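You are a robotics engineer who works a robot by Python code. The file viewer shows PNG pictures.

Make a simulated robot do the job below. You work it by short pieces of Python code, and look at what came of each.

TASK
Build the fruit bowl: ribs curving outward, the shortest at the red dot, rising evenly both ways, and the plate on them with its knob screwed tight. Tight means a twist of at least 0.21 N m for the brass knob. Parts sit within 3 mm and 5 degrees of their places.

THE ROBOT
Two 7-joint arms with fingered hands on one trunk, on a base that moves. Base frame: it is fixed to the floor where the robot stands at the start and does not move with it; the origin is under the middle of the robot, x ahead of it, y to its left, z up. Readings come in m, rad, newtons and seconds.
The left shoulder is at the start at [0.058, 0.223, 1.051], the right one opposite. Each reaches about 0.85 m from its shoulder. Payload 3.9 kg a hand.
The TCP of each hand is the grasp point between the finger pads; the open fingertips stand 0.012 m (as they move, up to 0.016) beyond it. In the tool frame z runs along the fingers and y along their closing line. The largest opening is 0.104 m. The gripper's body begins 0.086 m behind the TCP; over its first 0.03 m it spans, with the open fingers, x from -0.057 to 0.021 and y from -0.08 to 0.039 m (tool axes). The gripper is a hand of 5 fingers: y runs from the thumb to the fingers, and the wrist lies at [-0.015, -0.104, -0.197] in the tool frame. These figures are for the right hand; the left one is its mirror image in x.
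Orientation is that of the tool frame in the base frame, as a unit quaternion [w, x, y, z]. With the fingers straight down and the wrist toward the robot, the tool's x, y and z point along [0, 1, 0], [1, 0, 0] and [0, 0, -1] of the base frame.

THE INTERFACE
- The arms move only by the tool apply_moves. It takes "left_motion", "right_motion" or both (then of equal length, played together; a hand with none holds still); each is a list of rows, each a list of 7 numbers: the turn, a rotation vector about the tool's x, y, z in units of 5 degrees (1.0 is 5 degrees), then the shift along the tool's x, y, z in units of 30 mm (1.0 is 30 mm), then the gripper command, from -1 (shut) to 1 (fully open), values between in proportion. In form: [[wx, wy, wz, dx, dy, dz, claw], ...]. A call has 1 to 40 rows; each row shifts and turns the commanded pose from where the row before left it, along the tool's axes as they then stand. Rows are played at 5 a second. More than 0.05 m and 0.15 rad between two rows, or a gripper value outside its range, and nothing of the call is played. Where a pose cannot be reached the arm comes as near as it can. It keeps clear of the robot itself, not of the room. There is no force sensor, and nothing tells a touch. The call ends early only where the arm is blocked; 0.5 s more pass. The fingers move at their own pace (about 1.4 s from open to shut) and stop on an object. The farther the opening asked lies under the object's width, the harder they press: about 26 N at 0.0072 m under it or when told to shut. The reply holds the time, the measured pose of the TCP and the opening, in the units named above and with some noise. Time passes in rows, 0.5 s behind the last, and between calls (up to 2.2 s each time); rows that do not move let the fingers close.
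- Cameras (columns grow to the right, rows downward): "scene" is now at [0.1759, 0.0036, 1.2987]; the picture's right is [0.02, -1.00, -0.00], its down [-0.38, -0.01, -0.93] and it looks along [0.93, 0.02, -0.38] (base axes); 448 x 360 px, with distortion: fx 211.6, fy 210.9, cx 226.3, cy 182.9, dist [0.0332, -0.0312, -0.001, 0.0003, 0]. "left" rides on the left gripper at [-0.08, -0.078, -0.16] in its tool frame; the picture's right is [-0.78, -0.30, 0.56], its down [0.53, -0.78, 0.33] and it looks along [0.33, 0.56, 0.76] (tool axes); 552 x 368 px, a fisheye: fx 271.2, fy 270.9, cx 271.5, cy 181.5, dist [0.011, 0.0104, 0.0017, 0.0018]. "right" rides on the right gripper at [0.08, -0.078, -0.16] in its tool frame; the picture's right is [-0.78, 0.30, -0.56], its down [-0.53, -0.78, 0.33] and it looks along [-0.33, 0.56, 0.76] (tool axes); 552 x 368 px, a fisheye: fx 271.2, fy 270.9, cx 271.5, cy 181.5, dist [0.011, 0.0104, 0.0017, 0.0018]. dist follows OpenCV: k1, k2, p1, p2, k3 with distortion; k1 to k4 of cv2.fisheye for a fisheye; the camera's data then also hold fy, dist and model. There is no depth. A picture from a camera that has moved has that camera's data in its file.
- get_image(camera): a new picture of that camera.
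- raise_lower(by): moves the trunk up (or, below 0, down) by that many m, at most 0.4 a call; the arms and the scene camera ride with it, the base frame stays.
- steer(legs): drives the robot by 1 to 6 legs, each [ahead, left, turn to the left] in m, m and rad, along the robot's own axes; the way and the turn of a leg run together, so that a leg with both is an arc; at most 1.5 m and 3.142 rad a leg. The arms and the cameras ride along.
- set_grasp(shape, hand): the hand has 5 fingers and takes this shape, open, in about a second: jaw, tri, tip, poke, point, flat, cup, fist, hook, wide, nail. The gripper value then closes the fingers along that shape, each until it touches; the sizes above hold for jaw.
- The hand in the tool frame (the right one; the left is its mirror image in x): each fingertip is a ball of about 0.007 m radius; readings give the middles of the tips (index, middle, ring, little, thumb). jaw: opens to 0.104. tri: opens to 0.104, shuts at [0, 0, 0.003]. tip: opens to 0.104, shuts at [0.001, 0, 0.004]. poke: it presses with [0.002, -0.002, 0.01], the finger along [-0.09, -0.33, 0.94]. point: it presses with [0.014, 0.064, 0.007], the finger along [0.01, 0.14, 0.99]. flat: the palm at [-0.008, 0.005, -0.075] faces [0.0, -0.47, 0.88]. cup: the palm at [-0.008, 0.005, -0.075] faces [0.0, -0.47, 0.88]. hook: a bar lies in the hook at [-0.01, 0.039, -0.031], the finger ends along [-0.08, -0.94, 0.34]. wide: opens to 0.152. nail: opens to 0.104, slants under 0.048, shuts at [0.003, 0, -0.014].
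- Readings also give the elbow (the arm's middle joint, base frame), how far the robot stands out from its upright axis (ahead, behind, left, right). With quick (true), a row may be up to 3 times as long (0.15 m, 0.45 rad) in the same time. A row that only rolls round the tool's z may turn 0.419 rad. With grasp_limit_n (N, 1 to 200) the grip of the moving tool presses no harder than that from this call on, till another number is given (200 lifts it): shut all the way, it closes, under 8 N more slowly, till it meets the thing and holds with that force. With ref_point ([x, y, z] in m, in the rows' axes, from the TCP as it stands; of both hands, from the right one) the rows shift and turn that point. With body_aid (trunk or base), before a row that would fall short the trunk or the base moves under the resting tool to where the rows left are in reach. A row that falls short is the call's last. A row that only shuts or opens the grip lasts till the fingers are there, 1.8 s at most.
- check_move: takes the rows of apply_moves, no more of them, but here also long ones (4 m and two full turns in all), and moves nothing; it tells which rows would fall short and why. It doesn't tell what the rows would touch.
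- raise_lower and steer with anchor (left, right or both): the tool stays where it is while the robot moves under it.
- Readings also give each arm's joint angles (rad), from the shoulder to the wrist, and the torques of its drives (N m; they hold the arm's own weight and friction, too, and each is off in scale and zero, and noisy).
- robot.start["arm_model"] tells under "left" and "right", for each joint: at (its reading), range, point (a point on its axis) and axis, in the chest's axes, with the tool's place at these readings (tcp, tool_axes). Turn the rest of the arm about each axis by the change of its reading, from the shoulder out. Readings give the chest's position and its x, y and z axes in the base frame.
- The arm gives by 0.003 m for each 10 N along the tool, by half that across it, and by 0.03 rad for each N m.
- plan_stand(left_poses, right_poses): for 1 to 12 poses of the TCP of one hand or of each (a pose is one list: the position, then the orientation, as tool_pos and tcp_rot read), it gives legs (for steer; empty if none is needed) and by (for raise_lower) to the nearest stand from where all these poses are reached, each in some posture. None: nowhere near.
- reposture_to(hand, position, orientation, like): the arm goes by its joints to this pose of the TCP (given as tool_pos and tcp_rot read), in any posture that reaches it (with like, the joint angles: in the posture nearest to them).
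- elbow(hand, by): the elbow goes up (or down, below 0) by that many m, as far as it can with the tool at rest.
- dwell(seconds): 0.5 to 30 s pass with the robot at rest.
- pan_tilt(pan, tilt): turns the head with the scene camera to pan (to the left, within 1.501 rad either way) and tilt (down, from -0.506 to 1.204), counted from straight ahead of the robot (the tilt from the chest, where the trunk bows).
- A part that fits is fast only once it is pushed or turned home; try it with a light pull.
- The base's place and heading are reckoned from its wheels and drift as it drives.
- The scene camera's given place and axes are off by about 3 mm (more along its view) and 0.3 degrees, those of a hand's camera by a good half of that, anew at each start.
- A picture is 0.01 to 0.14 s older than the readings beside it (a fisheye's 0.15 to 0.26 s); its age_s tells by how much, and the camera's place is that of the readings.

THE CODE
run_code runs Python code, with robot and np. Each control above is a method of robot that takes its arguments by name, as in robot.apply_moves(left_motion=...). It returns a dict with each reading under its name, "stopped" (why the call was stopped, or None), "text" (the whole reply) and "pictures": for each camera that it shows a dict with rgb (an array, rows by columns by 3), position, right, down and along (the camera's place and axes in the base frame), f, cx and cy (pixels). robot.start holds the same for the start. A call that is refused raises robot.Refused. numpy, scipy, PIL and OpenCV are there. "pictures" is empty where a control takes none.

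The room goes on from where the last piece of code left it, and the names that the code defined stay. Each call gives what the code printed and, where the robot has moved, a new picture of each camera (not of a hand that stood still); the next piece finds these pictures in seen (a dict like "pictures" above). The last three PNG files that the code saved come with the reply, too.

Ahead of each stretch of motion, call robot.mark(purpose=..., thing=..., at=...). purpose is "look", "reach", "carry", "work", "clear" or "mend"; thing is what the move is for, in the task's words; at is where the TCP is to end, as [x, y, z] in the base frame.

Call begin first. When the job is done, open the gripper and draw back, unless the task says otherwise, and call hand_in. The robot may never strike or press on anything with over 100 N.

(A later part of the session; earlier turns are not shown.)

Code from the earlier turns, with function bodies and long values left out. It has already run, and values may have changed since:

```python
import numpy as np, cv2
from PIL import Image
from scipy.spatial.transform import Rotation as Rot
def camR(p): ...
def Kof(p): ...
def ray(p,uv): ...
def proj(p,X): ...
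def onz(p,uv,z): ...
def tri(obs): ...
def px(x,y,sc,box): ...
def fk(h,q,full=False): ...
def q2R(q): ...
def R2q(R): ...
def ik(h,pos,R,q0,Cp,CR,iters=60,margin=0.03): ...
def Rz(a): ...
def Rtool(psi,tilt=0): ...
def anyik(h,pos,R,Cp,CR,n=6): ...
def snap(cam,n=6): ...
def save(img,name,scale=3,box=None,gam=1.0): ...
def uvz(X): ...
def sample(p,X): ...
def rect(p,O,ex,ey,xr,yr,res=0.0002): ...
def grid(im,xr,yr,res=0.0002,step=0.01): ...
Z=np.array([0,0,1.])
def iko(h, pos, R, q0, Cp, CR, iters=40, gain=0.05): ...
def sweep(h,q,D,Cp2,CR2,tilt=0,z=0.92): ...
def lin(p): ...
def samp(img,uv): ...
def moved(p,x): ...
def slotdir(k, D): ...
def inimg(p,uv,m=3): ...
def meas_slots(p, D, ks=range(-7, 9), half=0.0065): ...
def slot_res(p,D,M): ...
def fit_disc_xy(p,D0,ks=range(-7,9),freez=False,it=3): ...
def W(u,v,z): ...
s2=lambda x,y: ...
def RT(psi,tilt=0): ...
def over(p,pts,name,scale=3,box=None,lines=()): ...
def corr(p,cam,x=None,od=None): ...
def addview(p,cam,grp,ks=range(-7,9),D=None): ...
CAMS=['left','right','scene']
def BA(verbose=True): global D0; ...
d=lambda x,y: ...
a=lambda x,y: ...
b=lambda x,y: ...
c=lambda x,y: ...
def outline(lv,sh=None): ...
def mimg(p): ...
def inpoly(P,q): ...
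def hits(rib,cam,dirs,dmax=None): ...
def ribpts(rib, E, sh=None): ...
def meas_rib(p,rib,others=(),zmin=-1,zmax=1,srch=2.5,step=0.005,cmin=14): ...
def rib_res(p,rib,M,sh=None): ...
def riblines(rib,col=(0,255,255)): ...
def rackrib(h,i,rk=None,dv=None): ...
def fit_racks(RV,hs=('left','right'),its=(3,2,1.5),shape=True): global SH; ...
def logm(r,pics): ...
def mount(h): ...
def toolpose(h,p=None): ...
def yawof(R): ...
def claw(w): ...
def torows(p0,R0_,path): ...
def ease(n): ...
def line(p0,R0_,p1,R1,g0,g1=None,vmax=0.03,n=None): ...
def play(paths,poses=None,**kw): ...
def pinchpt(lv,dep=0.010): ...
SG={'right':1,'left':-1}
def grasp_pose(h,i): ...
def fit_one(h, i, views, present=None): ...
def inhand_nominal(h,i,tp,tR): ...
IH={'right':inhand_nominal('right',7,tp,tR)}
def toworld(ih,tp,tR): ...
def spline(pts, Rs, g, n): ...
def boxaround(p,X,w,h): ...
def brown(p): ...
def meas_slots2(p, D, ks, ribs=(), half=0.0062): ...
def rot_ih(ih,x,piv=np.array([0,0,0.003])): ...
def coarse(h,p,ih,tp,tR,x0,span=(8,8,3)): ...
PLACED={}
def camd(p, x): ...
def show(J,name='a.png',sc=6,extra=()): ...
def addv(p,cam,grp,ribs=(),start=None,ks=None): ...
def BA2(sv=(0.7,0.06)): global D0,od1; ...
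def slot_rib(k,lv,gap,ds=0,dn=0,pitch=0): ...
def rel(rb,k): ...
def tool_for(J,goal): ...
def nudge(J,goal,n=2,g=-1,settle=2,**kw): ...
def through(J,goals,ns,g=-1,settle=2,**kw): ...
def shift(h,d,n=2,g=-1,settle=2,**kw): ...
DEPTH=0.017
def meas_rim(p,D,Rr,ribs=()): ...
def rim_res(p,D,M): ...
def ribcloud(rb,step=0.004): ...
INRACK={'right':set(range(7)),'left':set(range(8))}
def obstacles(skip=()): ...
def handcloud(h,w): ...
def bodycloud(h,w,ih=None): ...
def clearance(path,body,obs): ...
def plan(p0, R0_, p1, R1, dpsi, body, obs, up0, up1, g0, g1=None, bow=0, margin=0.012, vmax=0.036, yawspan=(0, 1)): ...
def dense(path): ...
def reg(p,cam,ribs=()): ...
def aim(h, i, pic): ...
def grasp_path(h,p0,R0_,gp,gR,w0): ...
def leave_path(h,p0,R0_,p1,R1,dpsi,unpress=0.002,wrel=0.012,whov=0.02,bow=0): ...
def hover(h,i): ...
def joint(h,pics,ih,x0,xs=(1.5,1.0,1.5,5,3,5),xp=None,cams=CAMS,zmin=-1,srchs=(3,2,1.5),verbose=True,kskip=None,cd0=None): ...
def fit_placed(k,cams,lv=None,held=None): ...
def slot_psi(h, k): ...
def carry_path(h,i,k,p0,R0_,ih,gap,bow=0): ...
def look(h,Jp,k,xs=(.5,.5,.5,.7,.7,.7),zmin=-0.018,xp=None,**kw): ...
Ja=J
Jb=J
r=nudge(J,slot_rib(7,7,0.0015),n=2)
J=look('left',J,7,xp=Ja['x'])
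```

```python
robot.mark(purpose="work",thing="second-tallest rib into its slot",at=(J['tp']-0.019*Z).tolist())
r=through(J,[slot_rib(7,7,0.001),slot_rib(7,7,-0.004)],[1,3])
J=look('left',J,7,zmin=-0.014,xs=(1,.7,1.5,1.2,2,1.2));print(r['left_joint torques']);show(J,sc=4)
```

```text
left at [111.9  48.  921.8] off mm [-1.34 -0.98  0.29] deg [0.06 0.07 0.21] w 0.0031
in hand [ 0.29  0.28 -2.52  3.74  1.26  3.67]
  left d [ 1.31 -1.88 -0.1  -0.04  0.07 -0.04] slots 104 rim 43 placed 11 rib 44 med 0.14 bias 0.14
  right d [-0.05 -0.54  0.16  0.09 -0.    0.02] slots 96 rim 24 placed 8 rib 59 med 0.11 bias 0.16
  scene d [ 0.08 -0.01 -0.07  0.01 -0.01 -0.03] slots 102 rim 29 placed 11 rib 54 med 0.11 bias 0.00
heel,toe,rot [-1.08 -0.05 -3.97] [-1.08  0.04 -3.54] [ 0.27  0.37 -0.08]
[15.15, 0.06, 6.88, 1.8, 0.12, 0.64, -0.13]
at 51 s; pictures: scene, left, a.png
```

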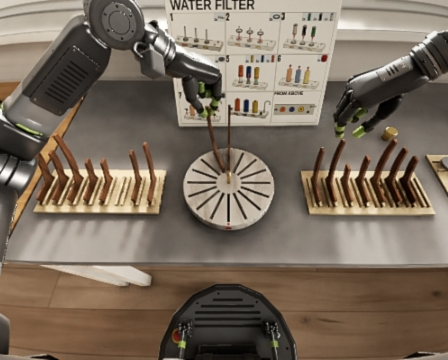

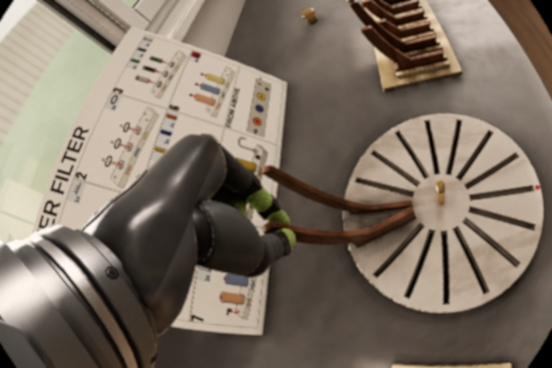

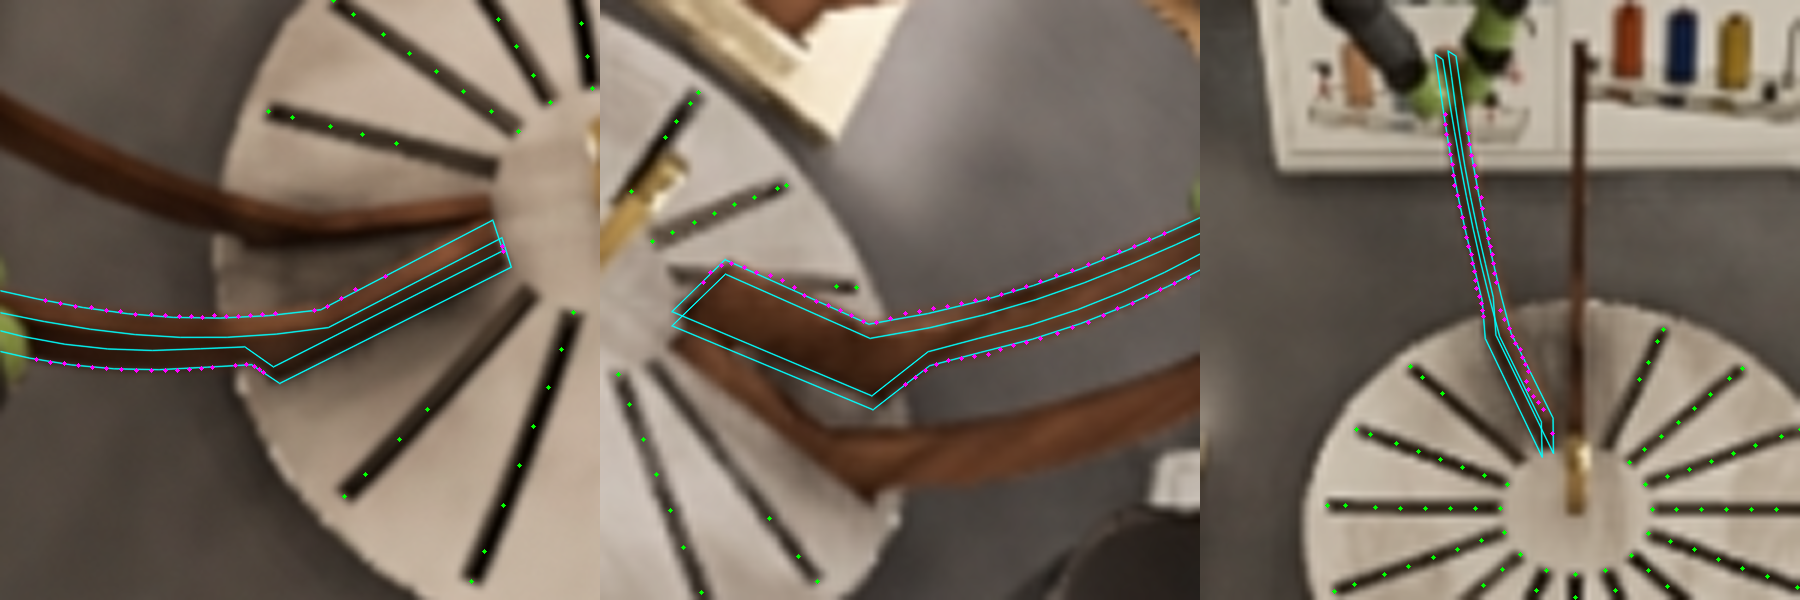

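```python
OTH={'left':'right','right':'left'}
XP={'right':np.array([0.4,-1.3,0.,3.0,-2.0,-3.5]),'left':np.array([0.3,0.3,-2.0,3.5,1.5,3.2])}
def seat_and_grasp(J,k,i,w0=0.02):
    h=J['h'];o=OTH[h];lv=J['ih']['lv']
    p1,R1=tool_for(J,slot_rib(k,lv,-DEPTH-0.002));pa={h:line(J['tp'],J['tR'],p1,R1,-1,n=5)};po={h:(J['tp'],J['tR'])}
    pa[h]+=[pa[h][-1]]*2
    if i is not None:
        gp,gR,IH[o]=aim(o,i,J['P'][o]);po[o]=toolpose(o,J['P'][o]);pa[o]=grasp_path(o,*po[o],gp,gR,w0)
    robot.mark(purpose="work",thing="rib of level %d home in its slot"%lv,at=p1.tolist())
    r=play(pa,po,grasp_limit_n=15)
    J2=look(h,J,k,zmin=-0.003,xs=(1.2,.7,2,1.5,2,1.5),verbose=False);print('in hand',np.round(J2['x'],2),'torques',r[h+'_joint torques'])
    if i is not None: print('tips',o,r[o+'_fingertips'][0],r[o+'_fingertips'][4],r[o+'_width'])
    return J2
J=seat_and_grasp(J,7,1)
over(corr(J['P']['right'],'right'),[],'a.png',6,(100,150,330,300),riblines(rackrib('right',1)));
```

```text
aim right 1 [ 0.26 -1.4  -0.25] 36 med 0.29
left at [113.1  46.9 909.3] off mm [ 1.08 -1.88  2.33] deg [-0.3  -0.01 -0.07] w 0.0029
right at [  40.6 -240.3  895. ] off mm [-0.78  0.44  0.51] deg [0.09 0.   0.18] w 0.0008
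heel,toe,rot [ -0.65  -0.36 -17.05] [ -0.65  -0.39 -16.64] [-0.22  0.34  0.03]
in hand [ 0.47  0.43 -3.16  3.8   1.03  3.57] torques [13.87, -0.34, 5.69, 2.18, 0.17, 0.35, -0.12]
tips right [0.0007, 0.0047, 0.0041] [-0.0003, -0.0101, 0.003] 0.0008
at 54 s; pictures: scene, right, left, a.png
```

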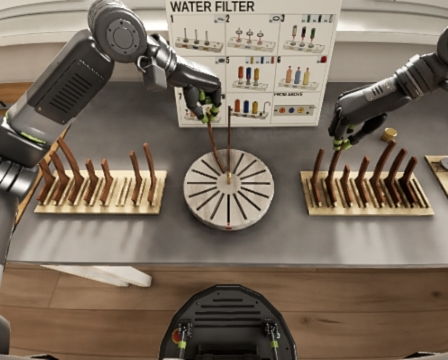

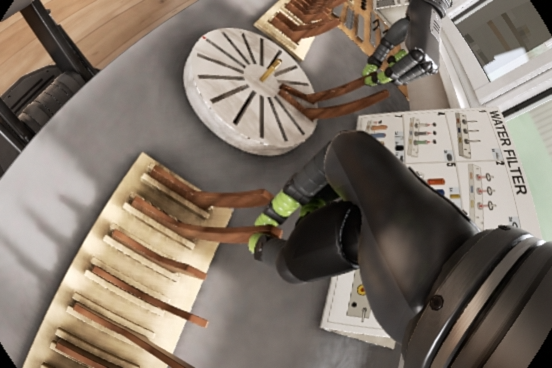

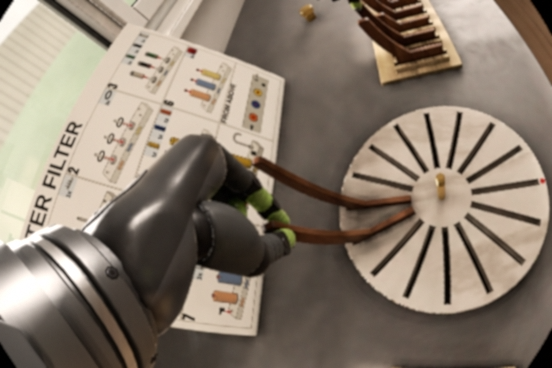

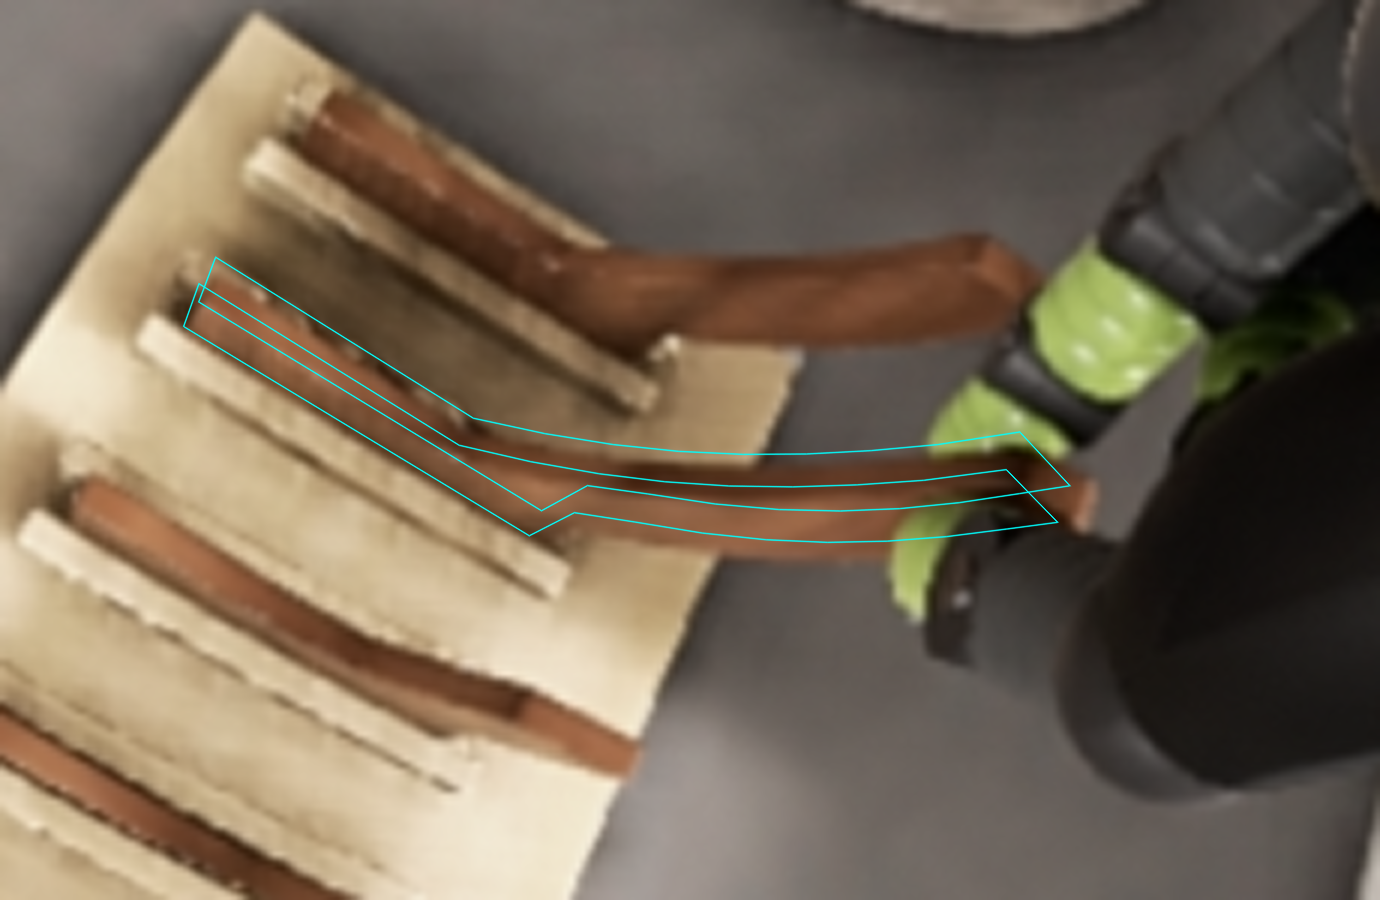

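```python
PSI={'left':slot_psi('left',7),'right':90}
def gap2(a_,b_,ba,bb):
    n=max(len(a_),len(b_));a_=a_+[a_[-1]]*(n-len(a_));b_=b_+[b_[-1]]*(n-len(b_));out=[]
    for (p,R,g),(q,Q,g2) in zip(a_,b_):
        A=p+ba[:,:3]@R.T;B=q+bb[:,:3]@Q.T
        out.append((np.linalg.norm(A[:,None]-B[None],axis=2)-ba[:,3,None]-bb[None,:,3]).min())
    return np.array(out)
def plan_swap(J,k,inext,i,k2,gap=0.012,bow=0,whov=0.02,end=None,bowl=0):
    h=J['h'];o=OTH[h];PLACED[k]=J['rib']
    po={x:toolpose(x) for x in('left','right')};pa={}
    p1,R1=hover(h,inext) if end is None else end
    pa[h]=leave_path(h,*po[h],p1,R1,SG[h]*90-PSI[h],whov=whov,bow=bowl)
    obs=obstacles([k]);print('leave rows',len(pa[h]),'clear mm',np.round(clearance(dense(pa[h]),bodycloud(h,0.014),obs).min()*1e3,1),'own',np.round(clearance(dense(pa[h][3:]),bodycloud(h,0.014),ribcloud(PLACED[k])).min()*1e3,1))
    if i is not None:
        ih=rot_ih(IH[o],XP[o]);ca=carry_path(o,i,k2,*po[o],ih,gap,bow)
        for dl in range(0,30):
            pa[o]=[(*po[o],-1.0)]*dl+ca
            g=gap2(pa[h],pa[o],bodycloud(h,0.02),bodycloud(o,0,ih))
            if g.min()>0.07 and len(pa[o])>=len(pa[h])-2:break
        print('delay',dl,'hands apart mm',round(g.min()*1e3))
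    n=max(len(v) for v in pa.values())+2
    for x in pa:pa[x]=pa[x]+[pa[x][-1]]*(n-len(pa[x]))
    if n<=40:
        ck=robot.check_move(**{x+'_motion':torows(*po[x],pa[x]) for x in pa});print('\n'.join(l for l in ck['text'].split('\n') if 'fingertips' not in l))
    else: print('rows',n)
    return pa,po
def first_look(o,k2):
    P={c_:snap(c_,3) for c_ in CAMS};tp,tR=toolpose(o,P[o])
    x0,sc=coarse(o,corr(P[o],o),IH[o],tp,tR,XP[o],(3,4,3));print('coarse',x0,round(sc,2))
    J=joint(o,P,IH[o],x0,xs=(1.5,1,1.5,3,3,3),srchs=(3.5,2.5,1.5));print('heel,toe,rot',*rel(J['rib'],k2));return J
def do_swap(J,k,pa,po,i,k2):
    h=J['h'];o=OTH[h]
    robot.mark(purpose="carry",thing="rib of level %d"%abs(k2),at=pa[o][-1][0].tolist())
    r=play(pa,po);INRACK[o].discard(i);PSI[h]=SG[h]*90;PSI[o]=slot_psi(o,k2)
    print('elbows',uvz(np.array(r['left_elbow'])),uvz(np.array(r['right_elbow'])),r[o+'_joint angles'])
    J2=first_look(o,k2);PLACED[k]=fit_placed(k,list(J2['cams'].values()),held=J2['rib']);show(J2,sc=4);return J2
pa,po=plan_swap(J,7,5,1,6)
```

```text
leave rows 16 clear mm 13.8 own 1.3
carry rows 15 top 1.005 clear mm 5.6
delay 0 hands apart mm 133
every row is in reach
at 54 s; pictures: scene
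```

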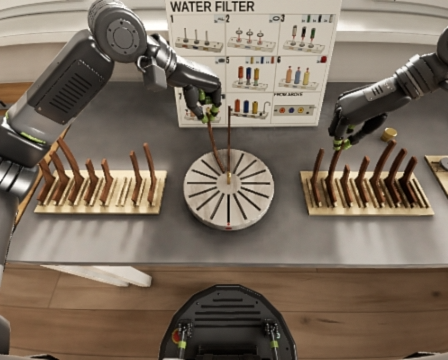

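```python
Ja=do_swap(J,7,pa,po,1,6)
```

```text
left at [ 44.5 363.4 938.9] off mm [-0.65  0.77 -1.9 ] deg [-0.18 -0.36 -0.04] w 0.0198
right at [ 87.5  86.5 929.7] off mm [ 3.06 -1.27  0.33] deg [-0.36 -0.   -0.31] w 0.0008
elbows [-0.2088  0.5056  0.997 ] [-0.0359 -0.2009  1.097 ] [1.885, -0.005, -1.595, 0.836, 2.386, -1.573, -1.391]
coarse [ 0.4 -1.3  0.   3.5 -3.5 -5.5] 0.98
in hand [-1.78 -0.93 -0.13  4.54 -1.79 -4.5 ]
  right d [-1.03 -0.35 -0.97  0.11  0.04 -0.07] slots 97 rim 39 placed 17 rib 73 med 0.12 bias 0.39
  left d [ 0.86 -2.12  0.33 -0.   -0.02 -0.  ] slots 70 rim 13 placed 7 rib 13 med 0.30 bias 0.03
  scene d [ 0.08 -0.12 -0.14  0.05 -0.03 -0.01] slots 106 rim 26 placed 20 rib 59 med 0.16 bias -0.70
heel,toe,rot [ 1.59 -6.09 11.74] [ 1.6  -6.87 12.31] [-1.65  0.47  0.66]
placed 7 shift [0.6 0.3 0.5] turn [ 0.4 -0.4  0.9] [54, 29, 66] med 0.18
at 58 s; pictures: scene, right, left, a.png
```

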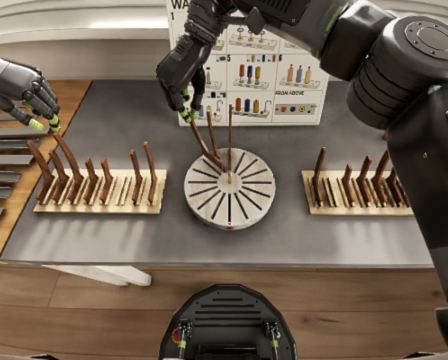

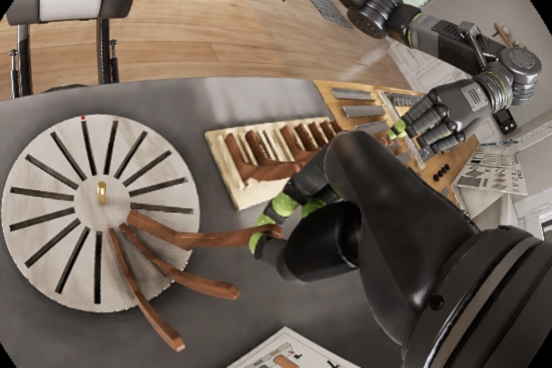

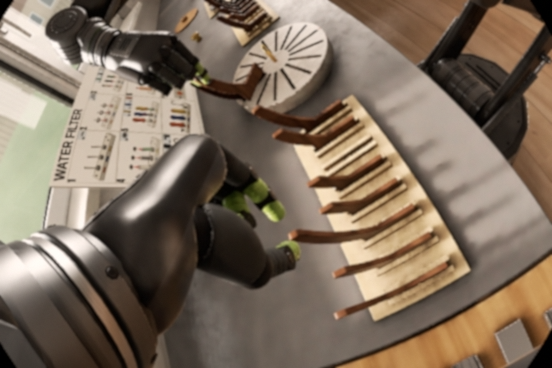

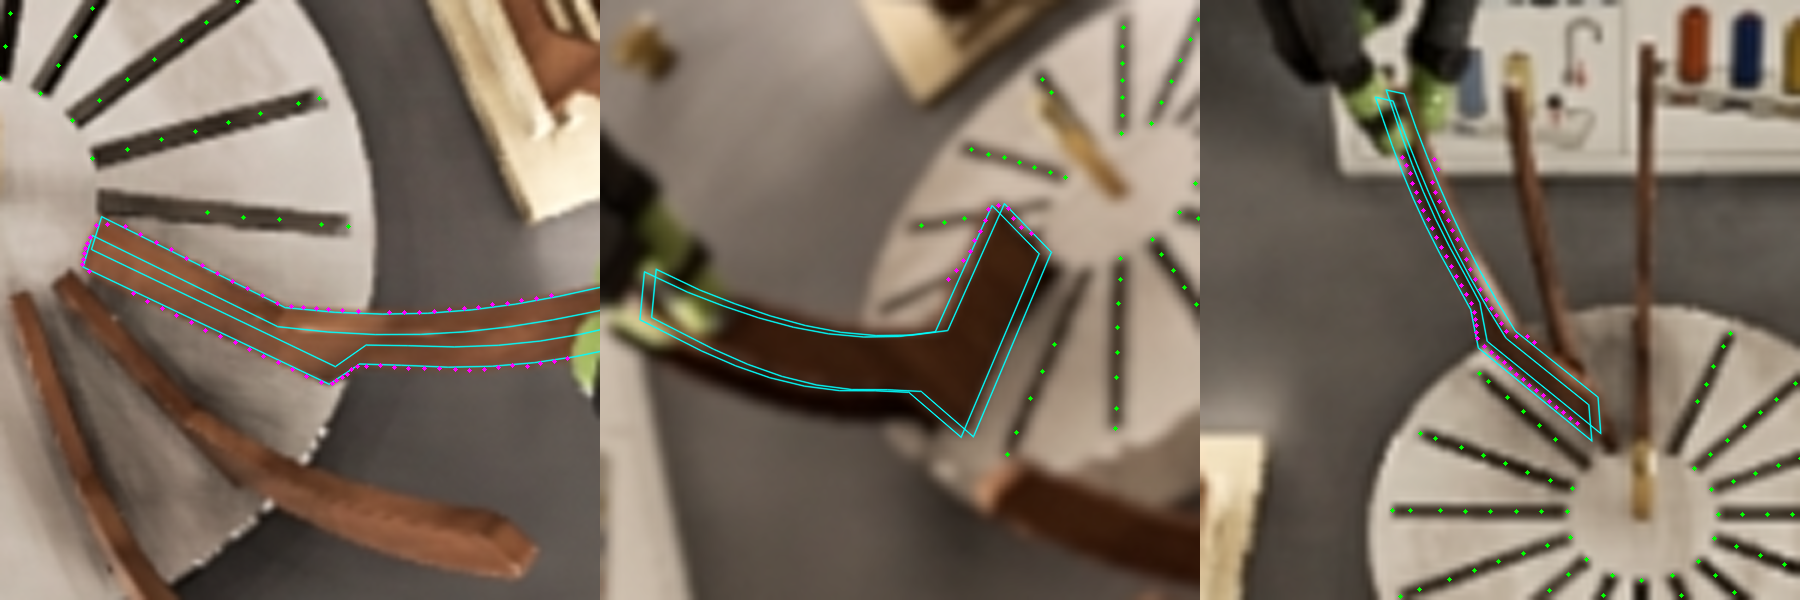

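```python
def square(Ja,k,gap=0.002):
    lv=Ja['ih']['lv'];he,to,ro=rel(Ja['rib'],k)
    r=nudge(Ja,slot_rib(k,lv,gap),n=4 if abs(he[2]-gap*1e3)>5 else 2)
    return look(Ja['h'],Ja,k)
J=square(Ja,6);show(J,sc=4)
save(J['P']['right']['rgb'],'b.png',9,(85,170,225,280))
```

```text
right at [ 80.9  86.5 917.6] off mm [-2.89 -0.15 -2.59] deg [0.01 0.16 0.1 ] w 0.0008
in hand [-2.11 -0.76  0.63  4.33 -1.82 -4.78]
  right d [-0.43 -0.53  0.51 -0.05  0.21 -0.05] slots 95 rim 37 placed 18 rib 51 med 0.07 bias 0.54
  left d [ 0.94 -2.26  0.53  0.   -0.04 -0.02] slots 59 rim 12 placed 10 rib 7 med 0.49 bias -0.18
  scene d [ 0.3  -0.17 -0.42  0.06 -0.05 -0.05] slots 93 rim 25 placed 21 rib 45 med 0.24 bias -0.69
heel,toe,rot [-1.62  2.08 -0.23] [-1.62  1.62  0.08] [0.28 0.27 0.39]
at 60 s; pictures: scene, right, a.png, b.png
```

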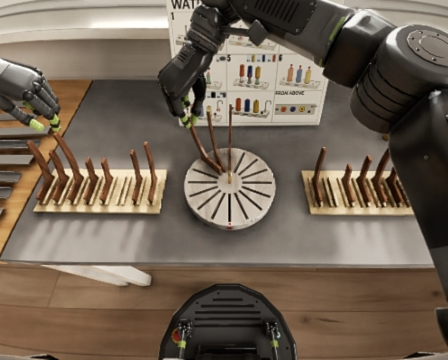

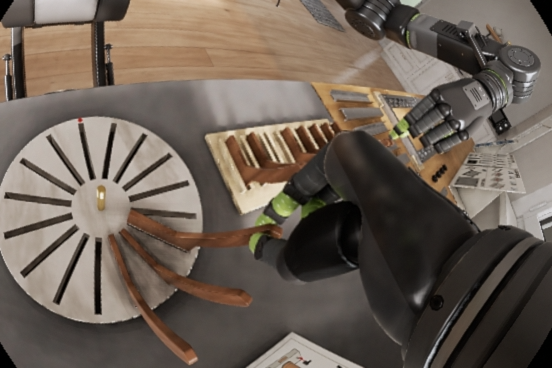

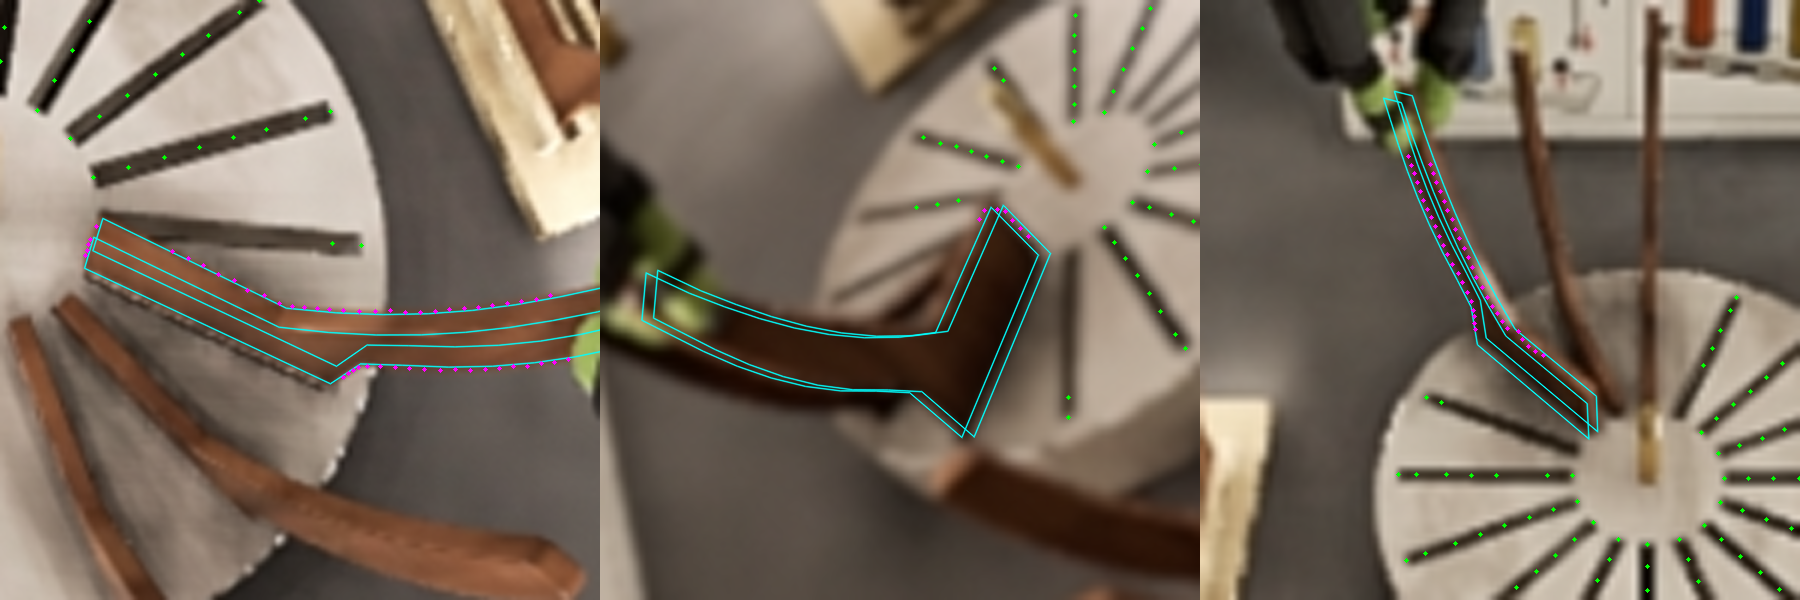

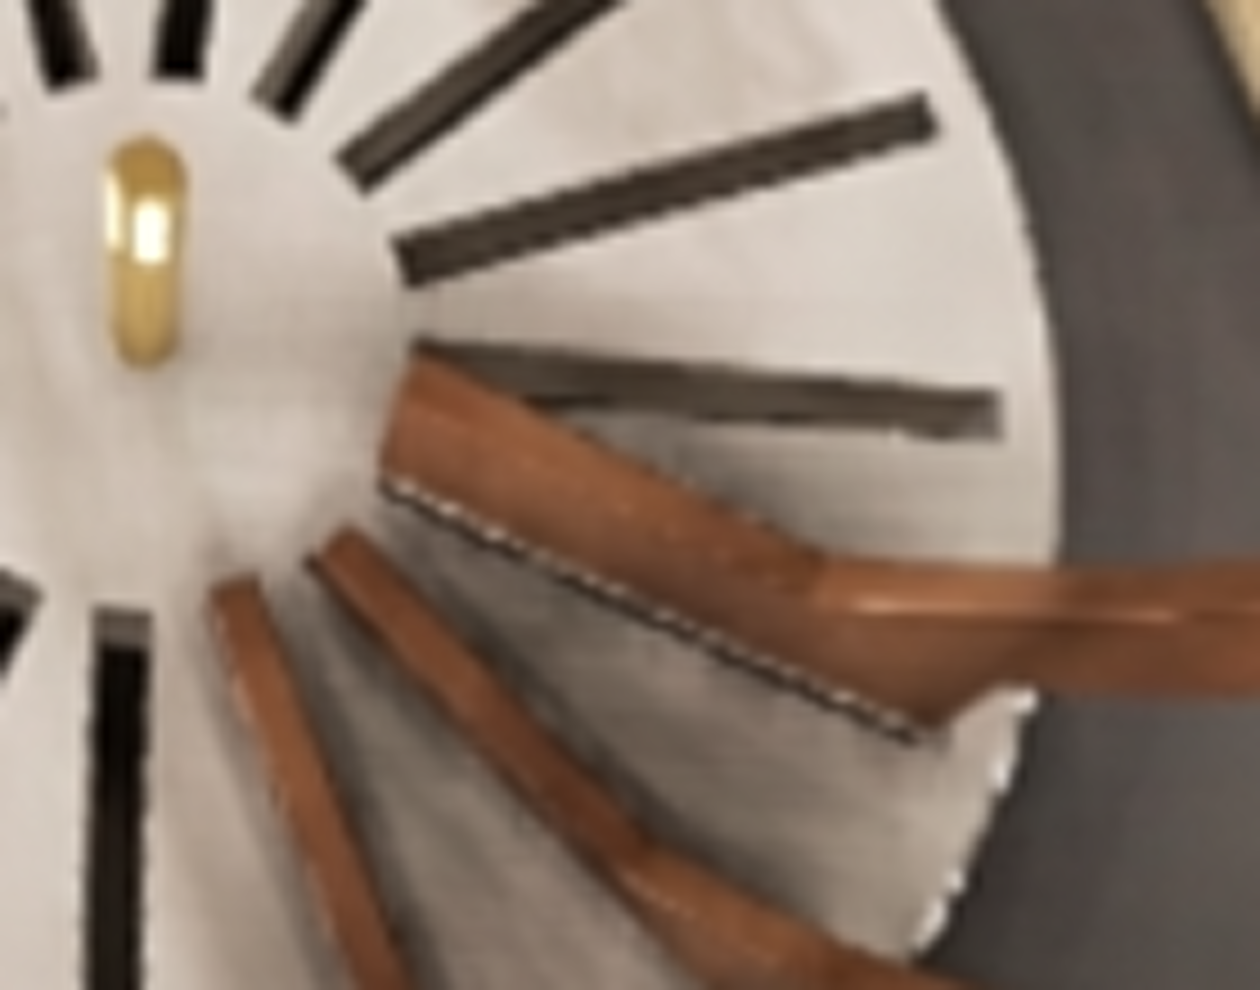

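```python
r=through(J,[dict(J['rib'],p=J['rib']['p']+0.0015*Z),slot_rib(6,6,0.0015)],[1,2])
J=look('right',J,6,xp=Ja['x']);save(J['P']['right']['rgb'],'b.png',9,(85,170,225,280))
```

```text
right at [ 83.3  87.1 919.1] off mm [ 0.34  0.99 -0.41] deg [-0.02 -0.1  -0.09] w 0.0015
in hand [-1.93 -0.86  0.39  4.4  -1.93 -4.49]
  right d [-0.13 -1.25 -0.48  0.08  0.08 -0.09] slots 97 rim 37 placed 19 rib 53 med 0.13 bias 0.46
  left d [ 0.89 -2.42  0.68  0.01 -0.05 -0.04] slots 61 rim 13 placed 9 rib 6 med 0.43 bias -0.23
  scene d [ 0.1  -0.11 -0.35  0.05 -0.02 -0.01] slots 94 rim 27 placed 21 rib 45 med 0.20 bias -0.72
heel,toe,rot [ 0.74 -0.57  0.58] [ 0.75 -0.08  0.19] [-0.12 -0.32 -0.41]
at 61 s; pictures: scene, b.png
```

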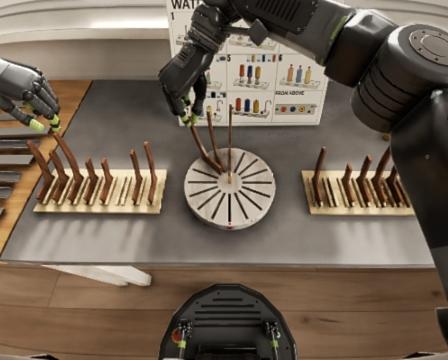

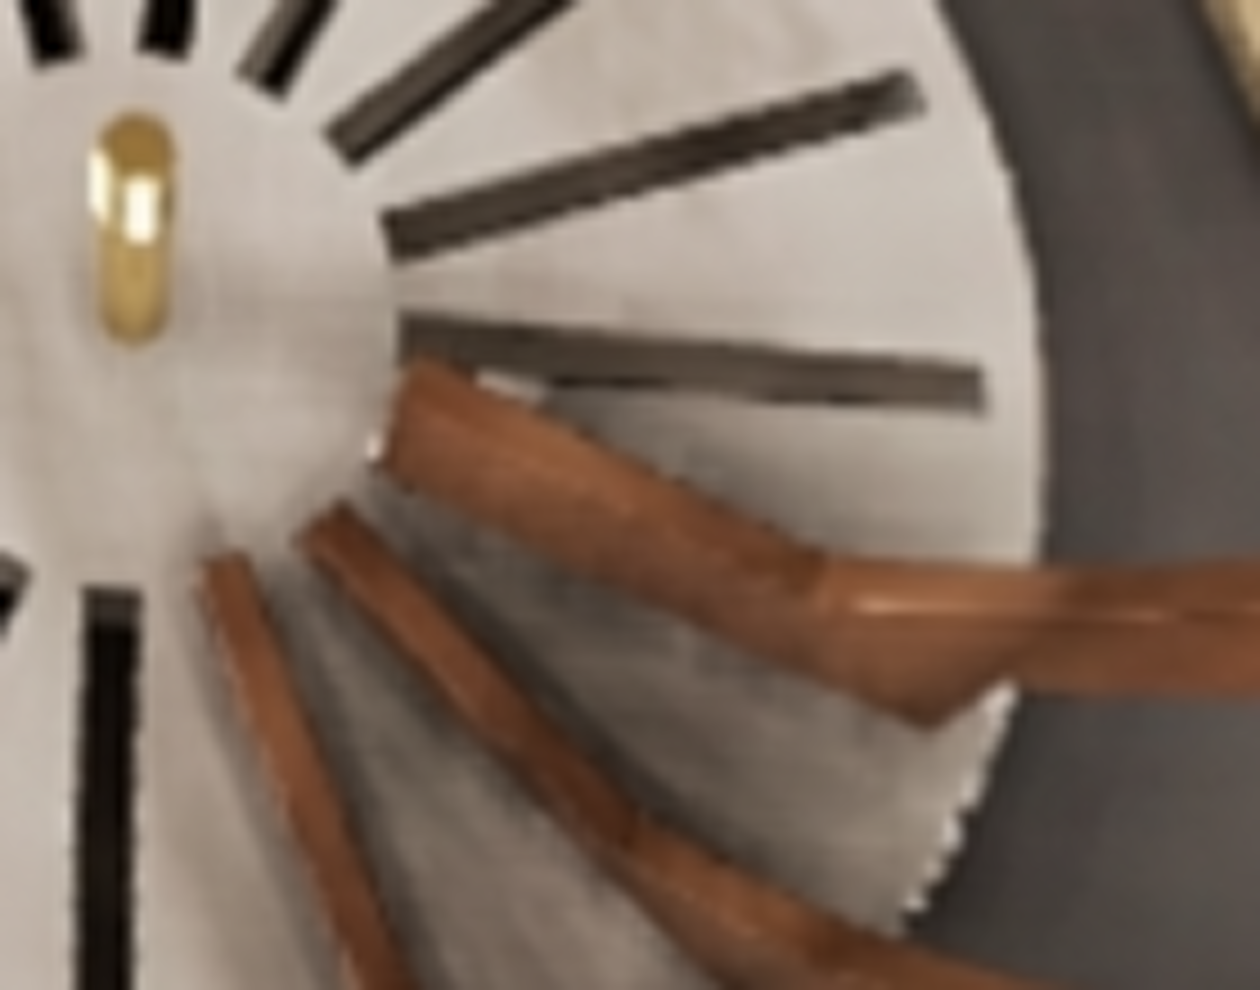

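```python
def blend(a_,b_,f):
    return dict(lv=a_['lv'],p=a_['p']+(b_['p']-a_['p'])*f,R=Rot.from_rotvec(f*Rot.from_matrix(b_['R']@a_['R'].T).as_rotvec()).as_matrix()@a_['R'])
def probe(J,k,f=0.75,depth=0.004):
    h=J['h'];lv=J['ih']['lv'];he,to,ro=rel(J['rib'],k);z0=min(he[2],to[2])*1e-3
    g1=blend(J['rib'],slot_rib(k,lv,z0),f);g1['p']=g1['p']+(min(max(z0,0.0008),0.0015)-z0)*Z
    g2=dict(g1,p=g1['p']-(min(max(z0,0.0008),0.0015)+depth)*Z)
    robot.mark(purpose="work",thing="rib of level %d into its slot"%lv,at=(J['tp']-(z0+DEPTH)*Z).tolist())
    r=through(J,[g1,g2],[1,3])
    J2=look(h,J,k,zmin=-0.014,xs=(1,.7,1.5,1.2,2,1.2),verbose=False);print('in hand',np.round(J2['x'],2),'change',np.round(J2['x']-J['x'],1),r[h+'_joint torques']);return J2
J=probe(J,6);save(J['P']['right']['rgb'],'b.png',9,(85,170,225,280))
```

```text
right at [ 83.7  87.6 915.3] off mm [0.78 0.33 0.85] deg [ 0.09 -0.17  0.07] w 0.0017
heel,toe,rot [-0.27 -0.99 -3.29] [-0.23  1.33 -2.94] [-1.56  0.32 -1.96]
in hand [-1.81 -0.15  0.62  5.86 -1.46 -2.39] change [0.1 0.7 0.2 1.5 0.5 2.1] [15.92, 0.22, 5.23, -0.57, 0.47, -0.19, -0.12]
at 62 s; pictures: scene, right, b.png
```

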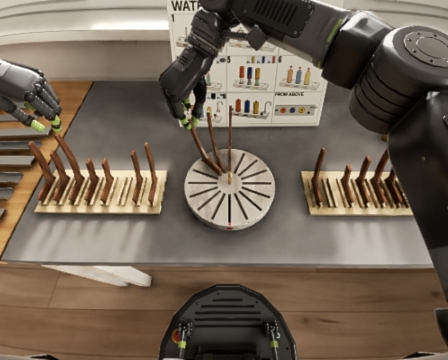

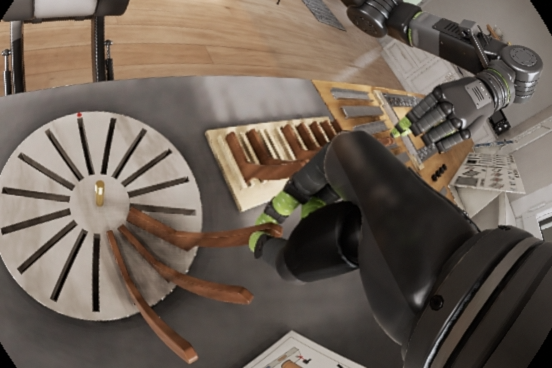

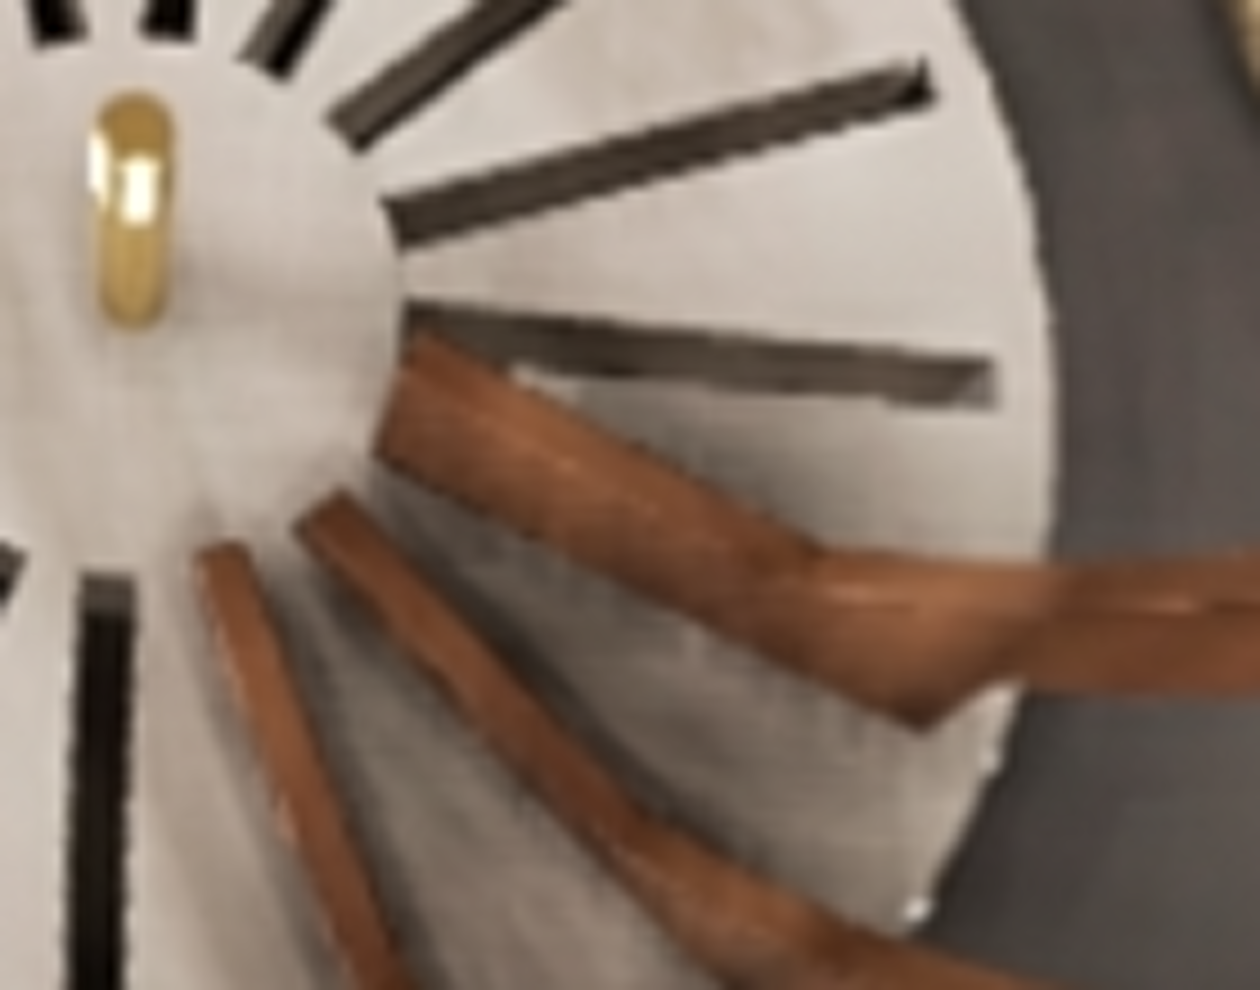

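```python
J2=joint('right',J['P'],IH['right'],J['x'],xs=(2,1,3,2,2,2),kskip=6,cd0=J['cd']);print(*rel(J2['rib'],6));show(J2,sc=4)
ims=[]
for PP in(Ja['P'],J['P']):
    ims.append(np.hstack([over(corr(PP['left'],'left'),[],None,11,(190,50,270,115)),over(corr(PP['scene'],'scene'),[],None,11,(180,115,250,180))]))
Image.fromarray(np.vstack(ims)).save('b.png')
```

```text
in hand [-2.22  0.04 -0.05  5.91 -1.17 -2.79]
  right d [-0.66 -1.23 -0.72  0.09  0.04  0.04] slots 96 rim 36 placed 18 rib 75 med 0.14 bias 0.45
  left d [ 0.87 -2.06  0.57 -0.04  0.03  0.01] slots 59 rim 12 placed 10 rib 23 med 0.16 bias -0.47
  scene d [ 0.17 -0.15 -0.19  0.05 -0.08 -0.07] slots 94 rim 26 placed 21 rib 65 med 0.30 bias -0.49
[-0.33 -1.15 -2.35] [-0.3   0.69 -1.7 ] [-1.6   0.57 -1.55]
at 62 s; pictures: a.png, b.png
```

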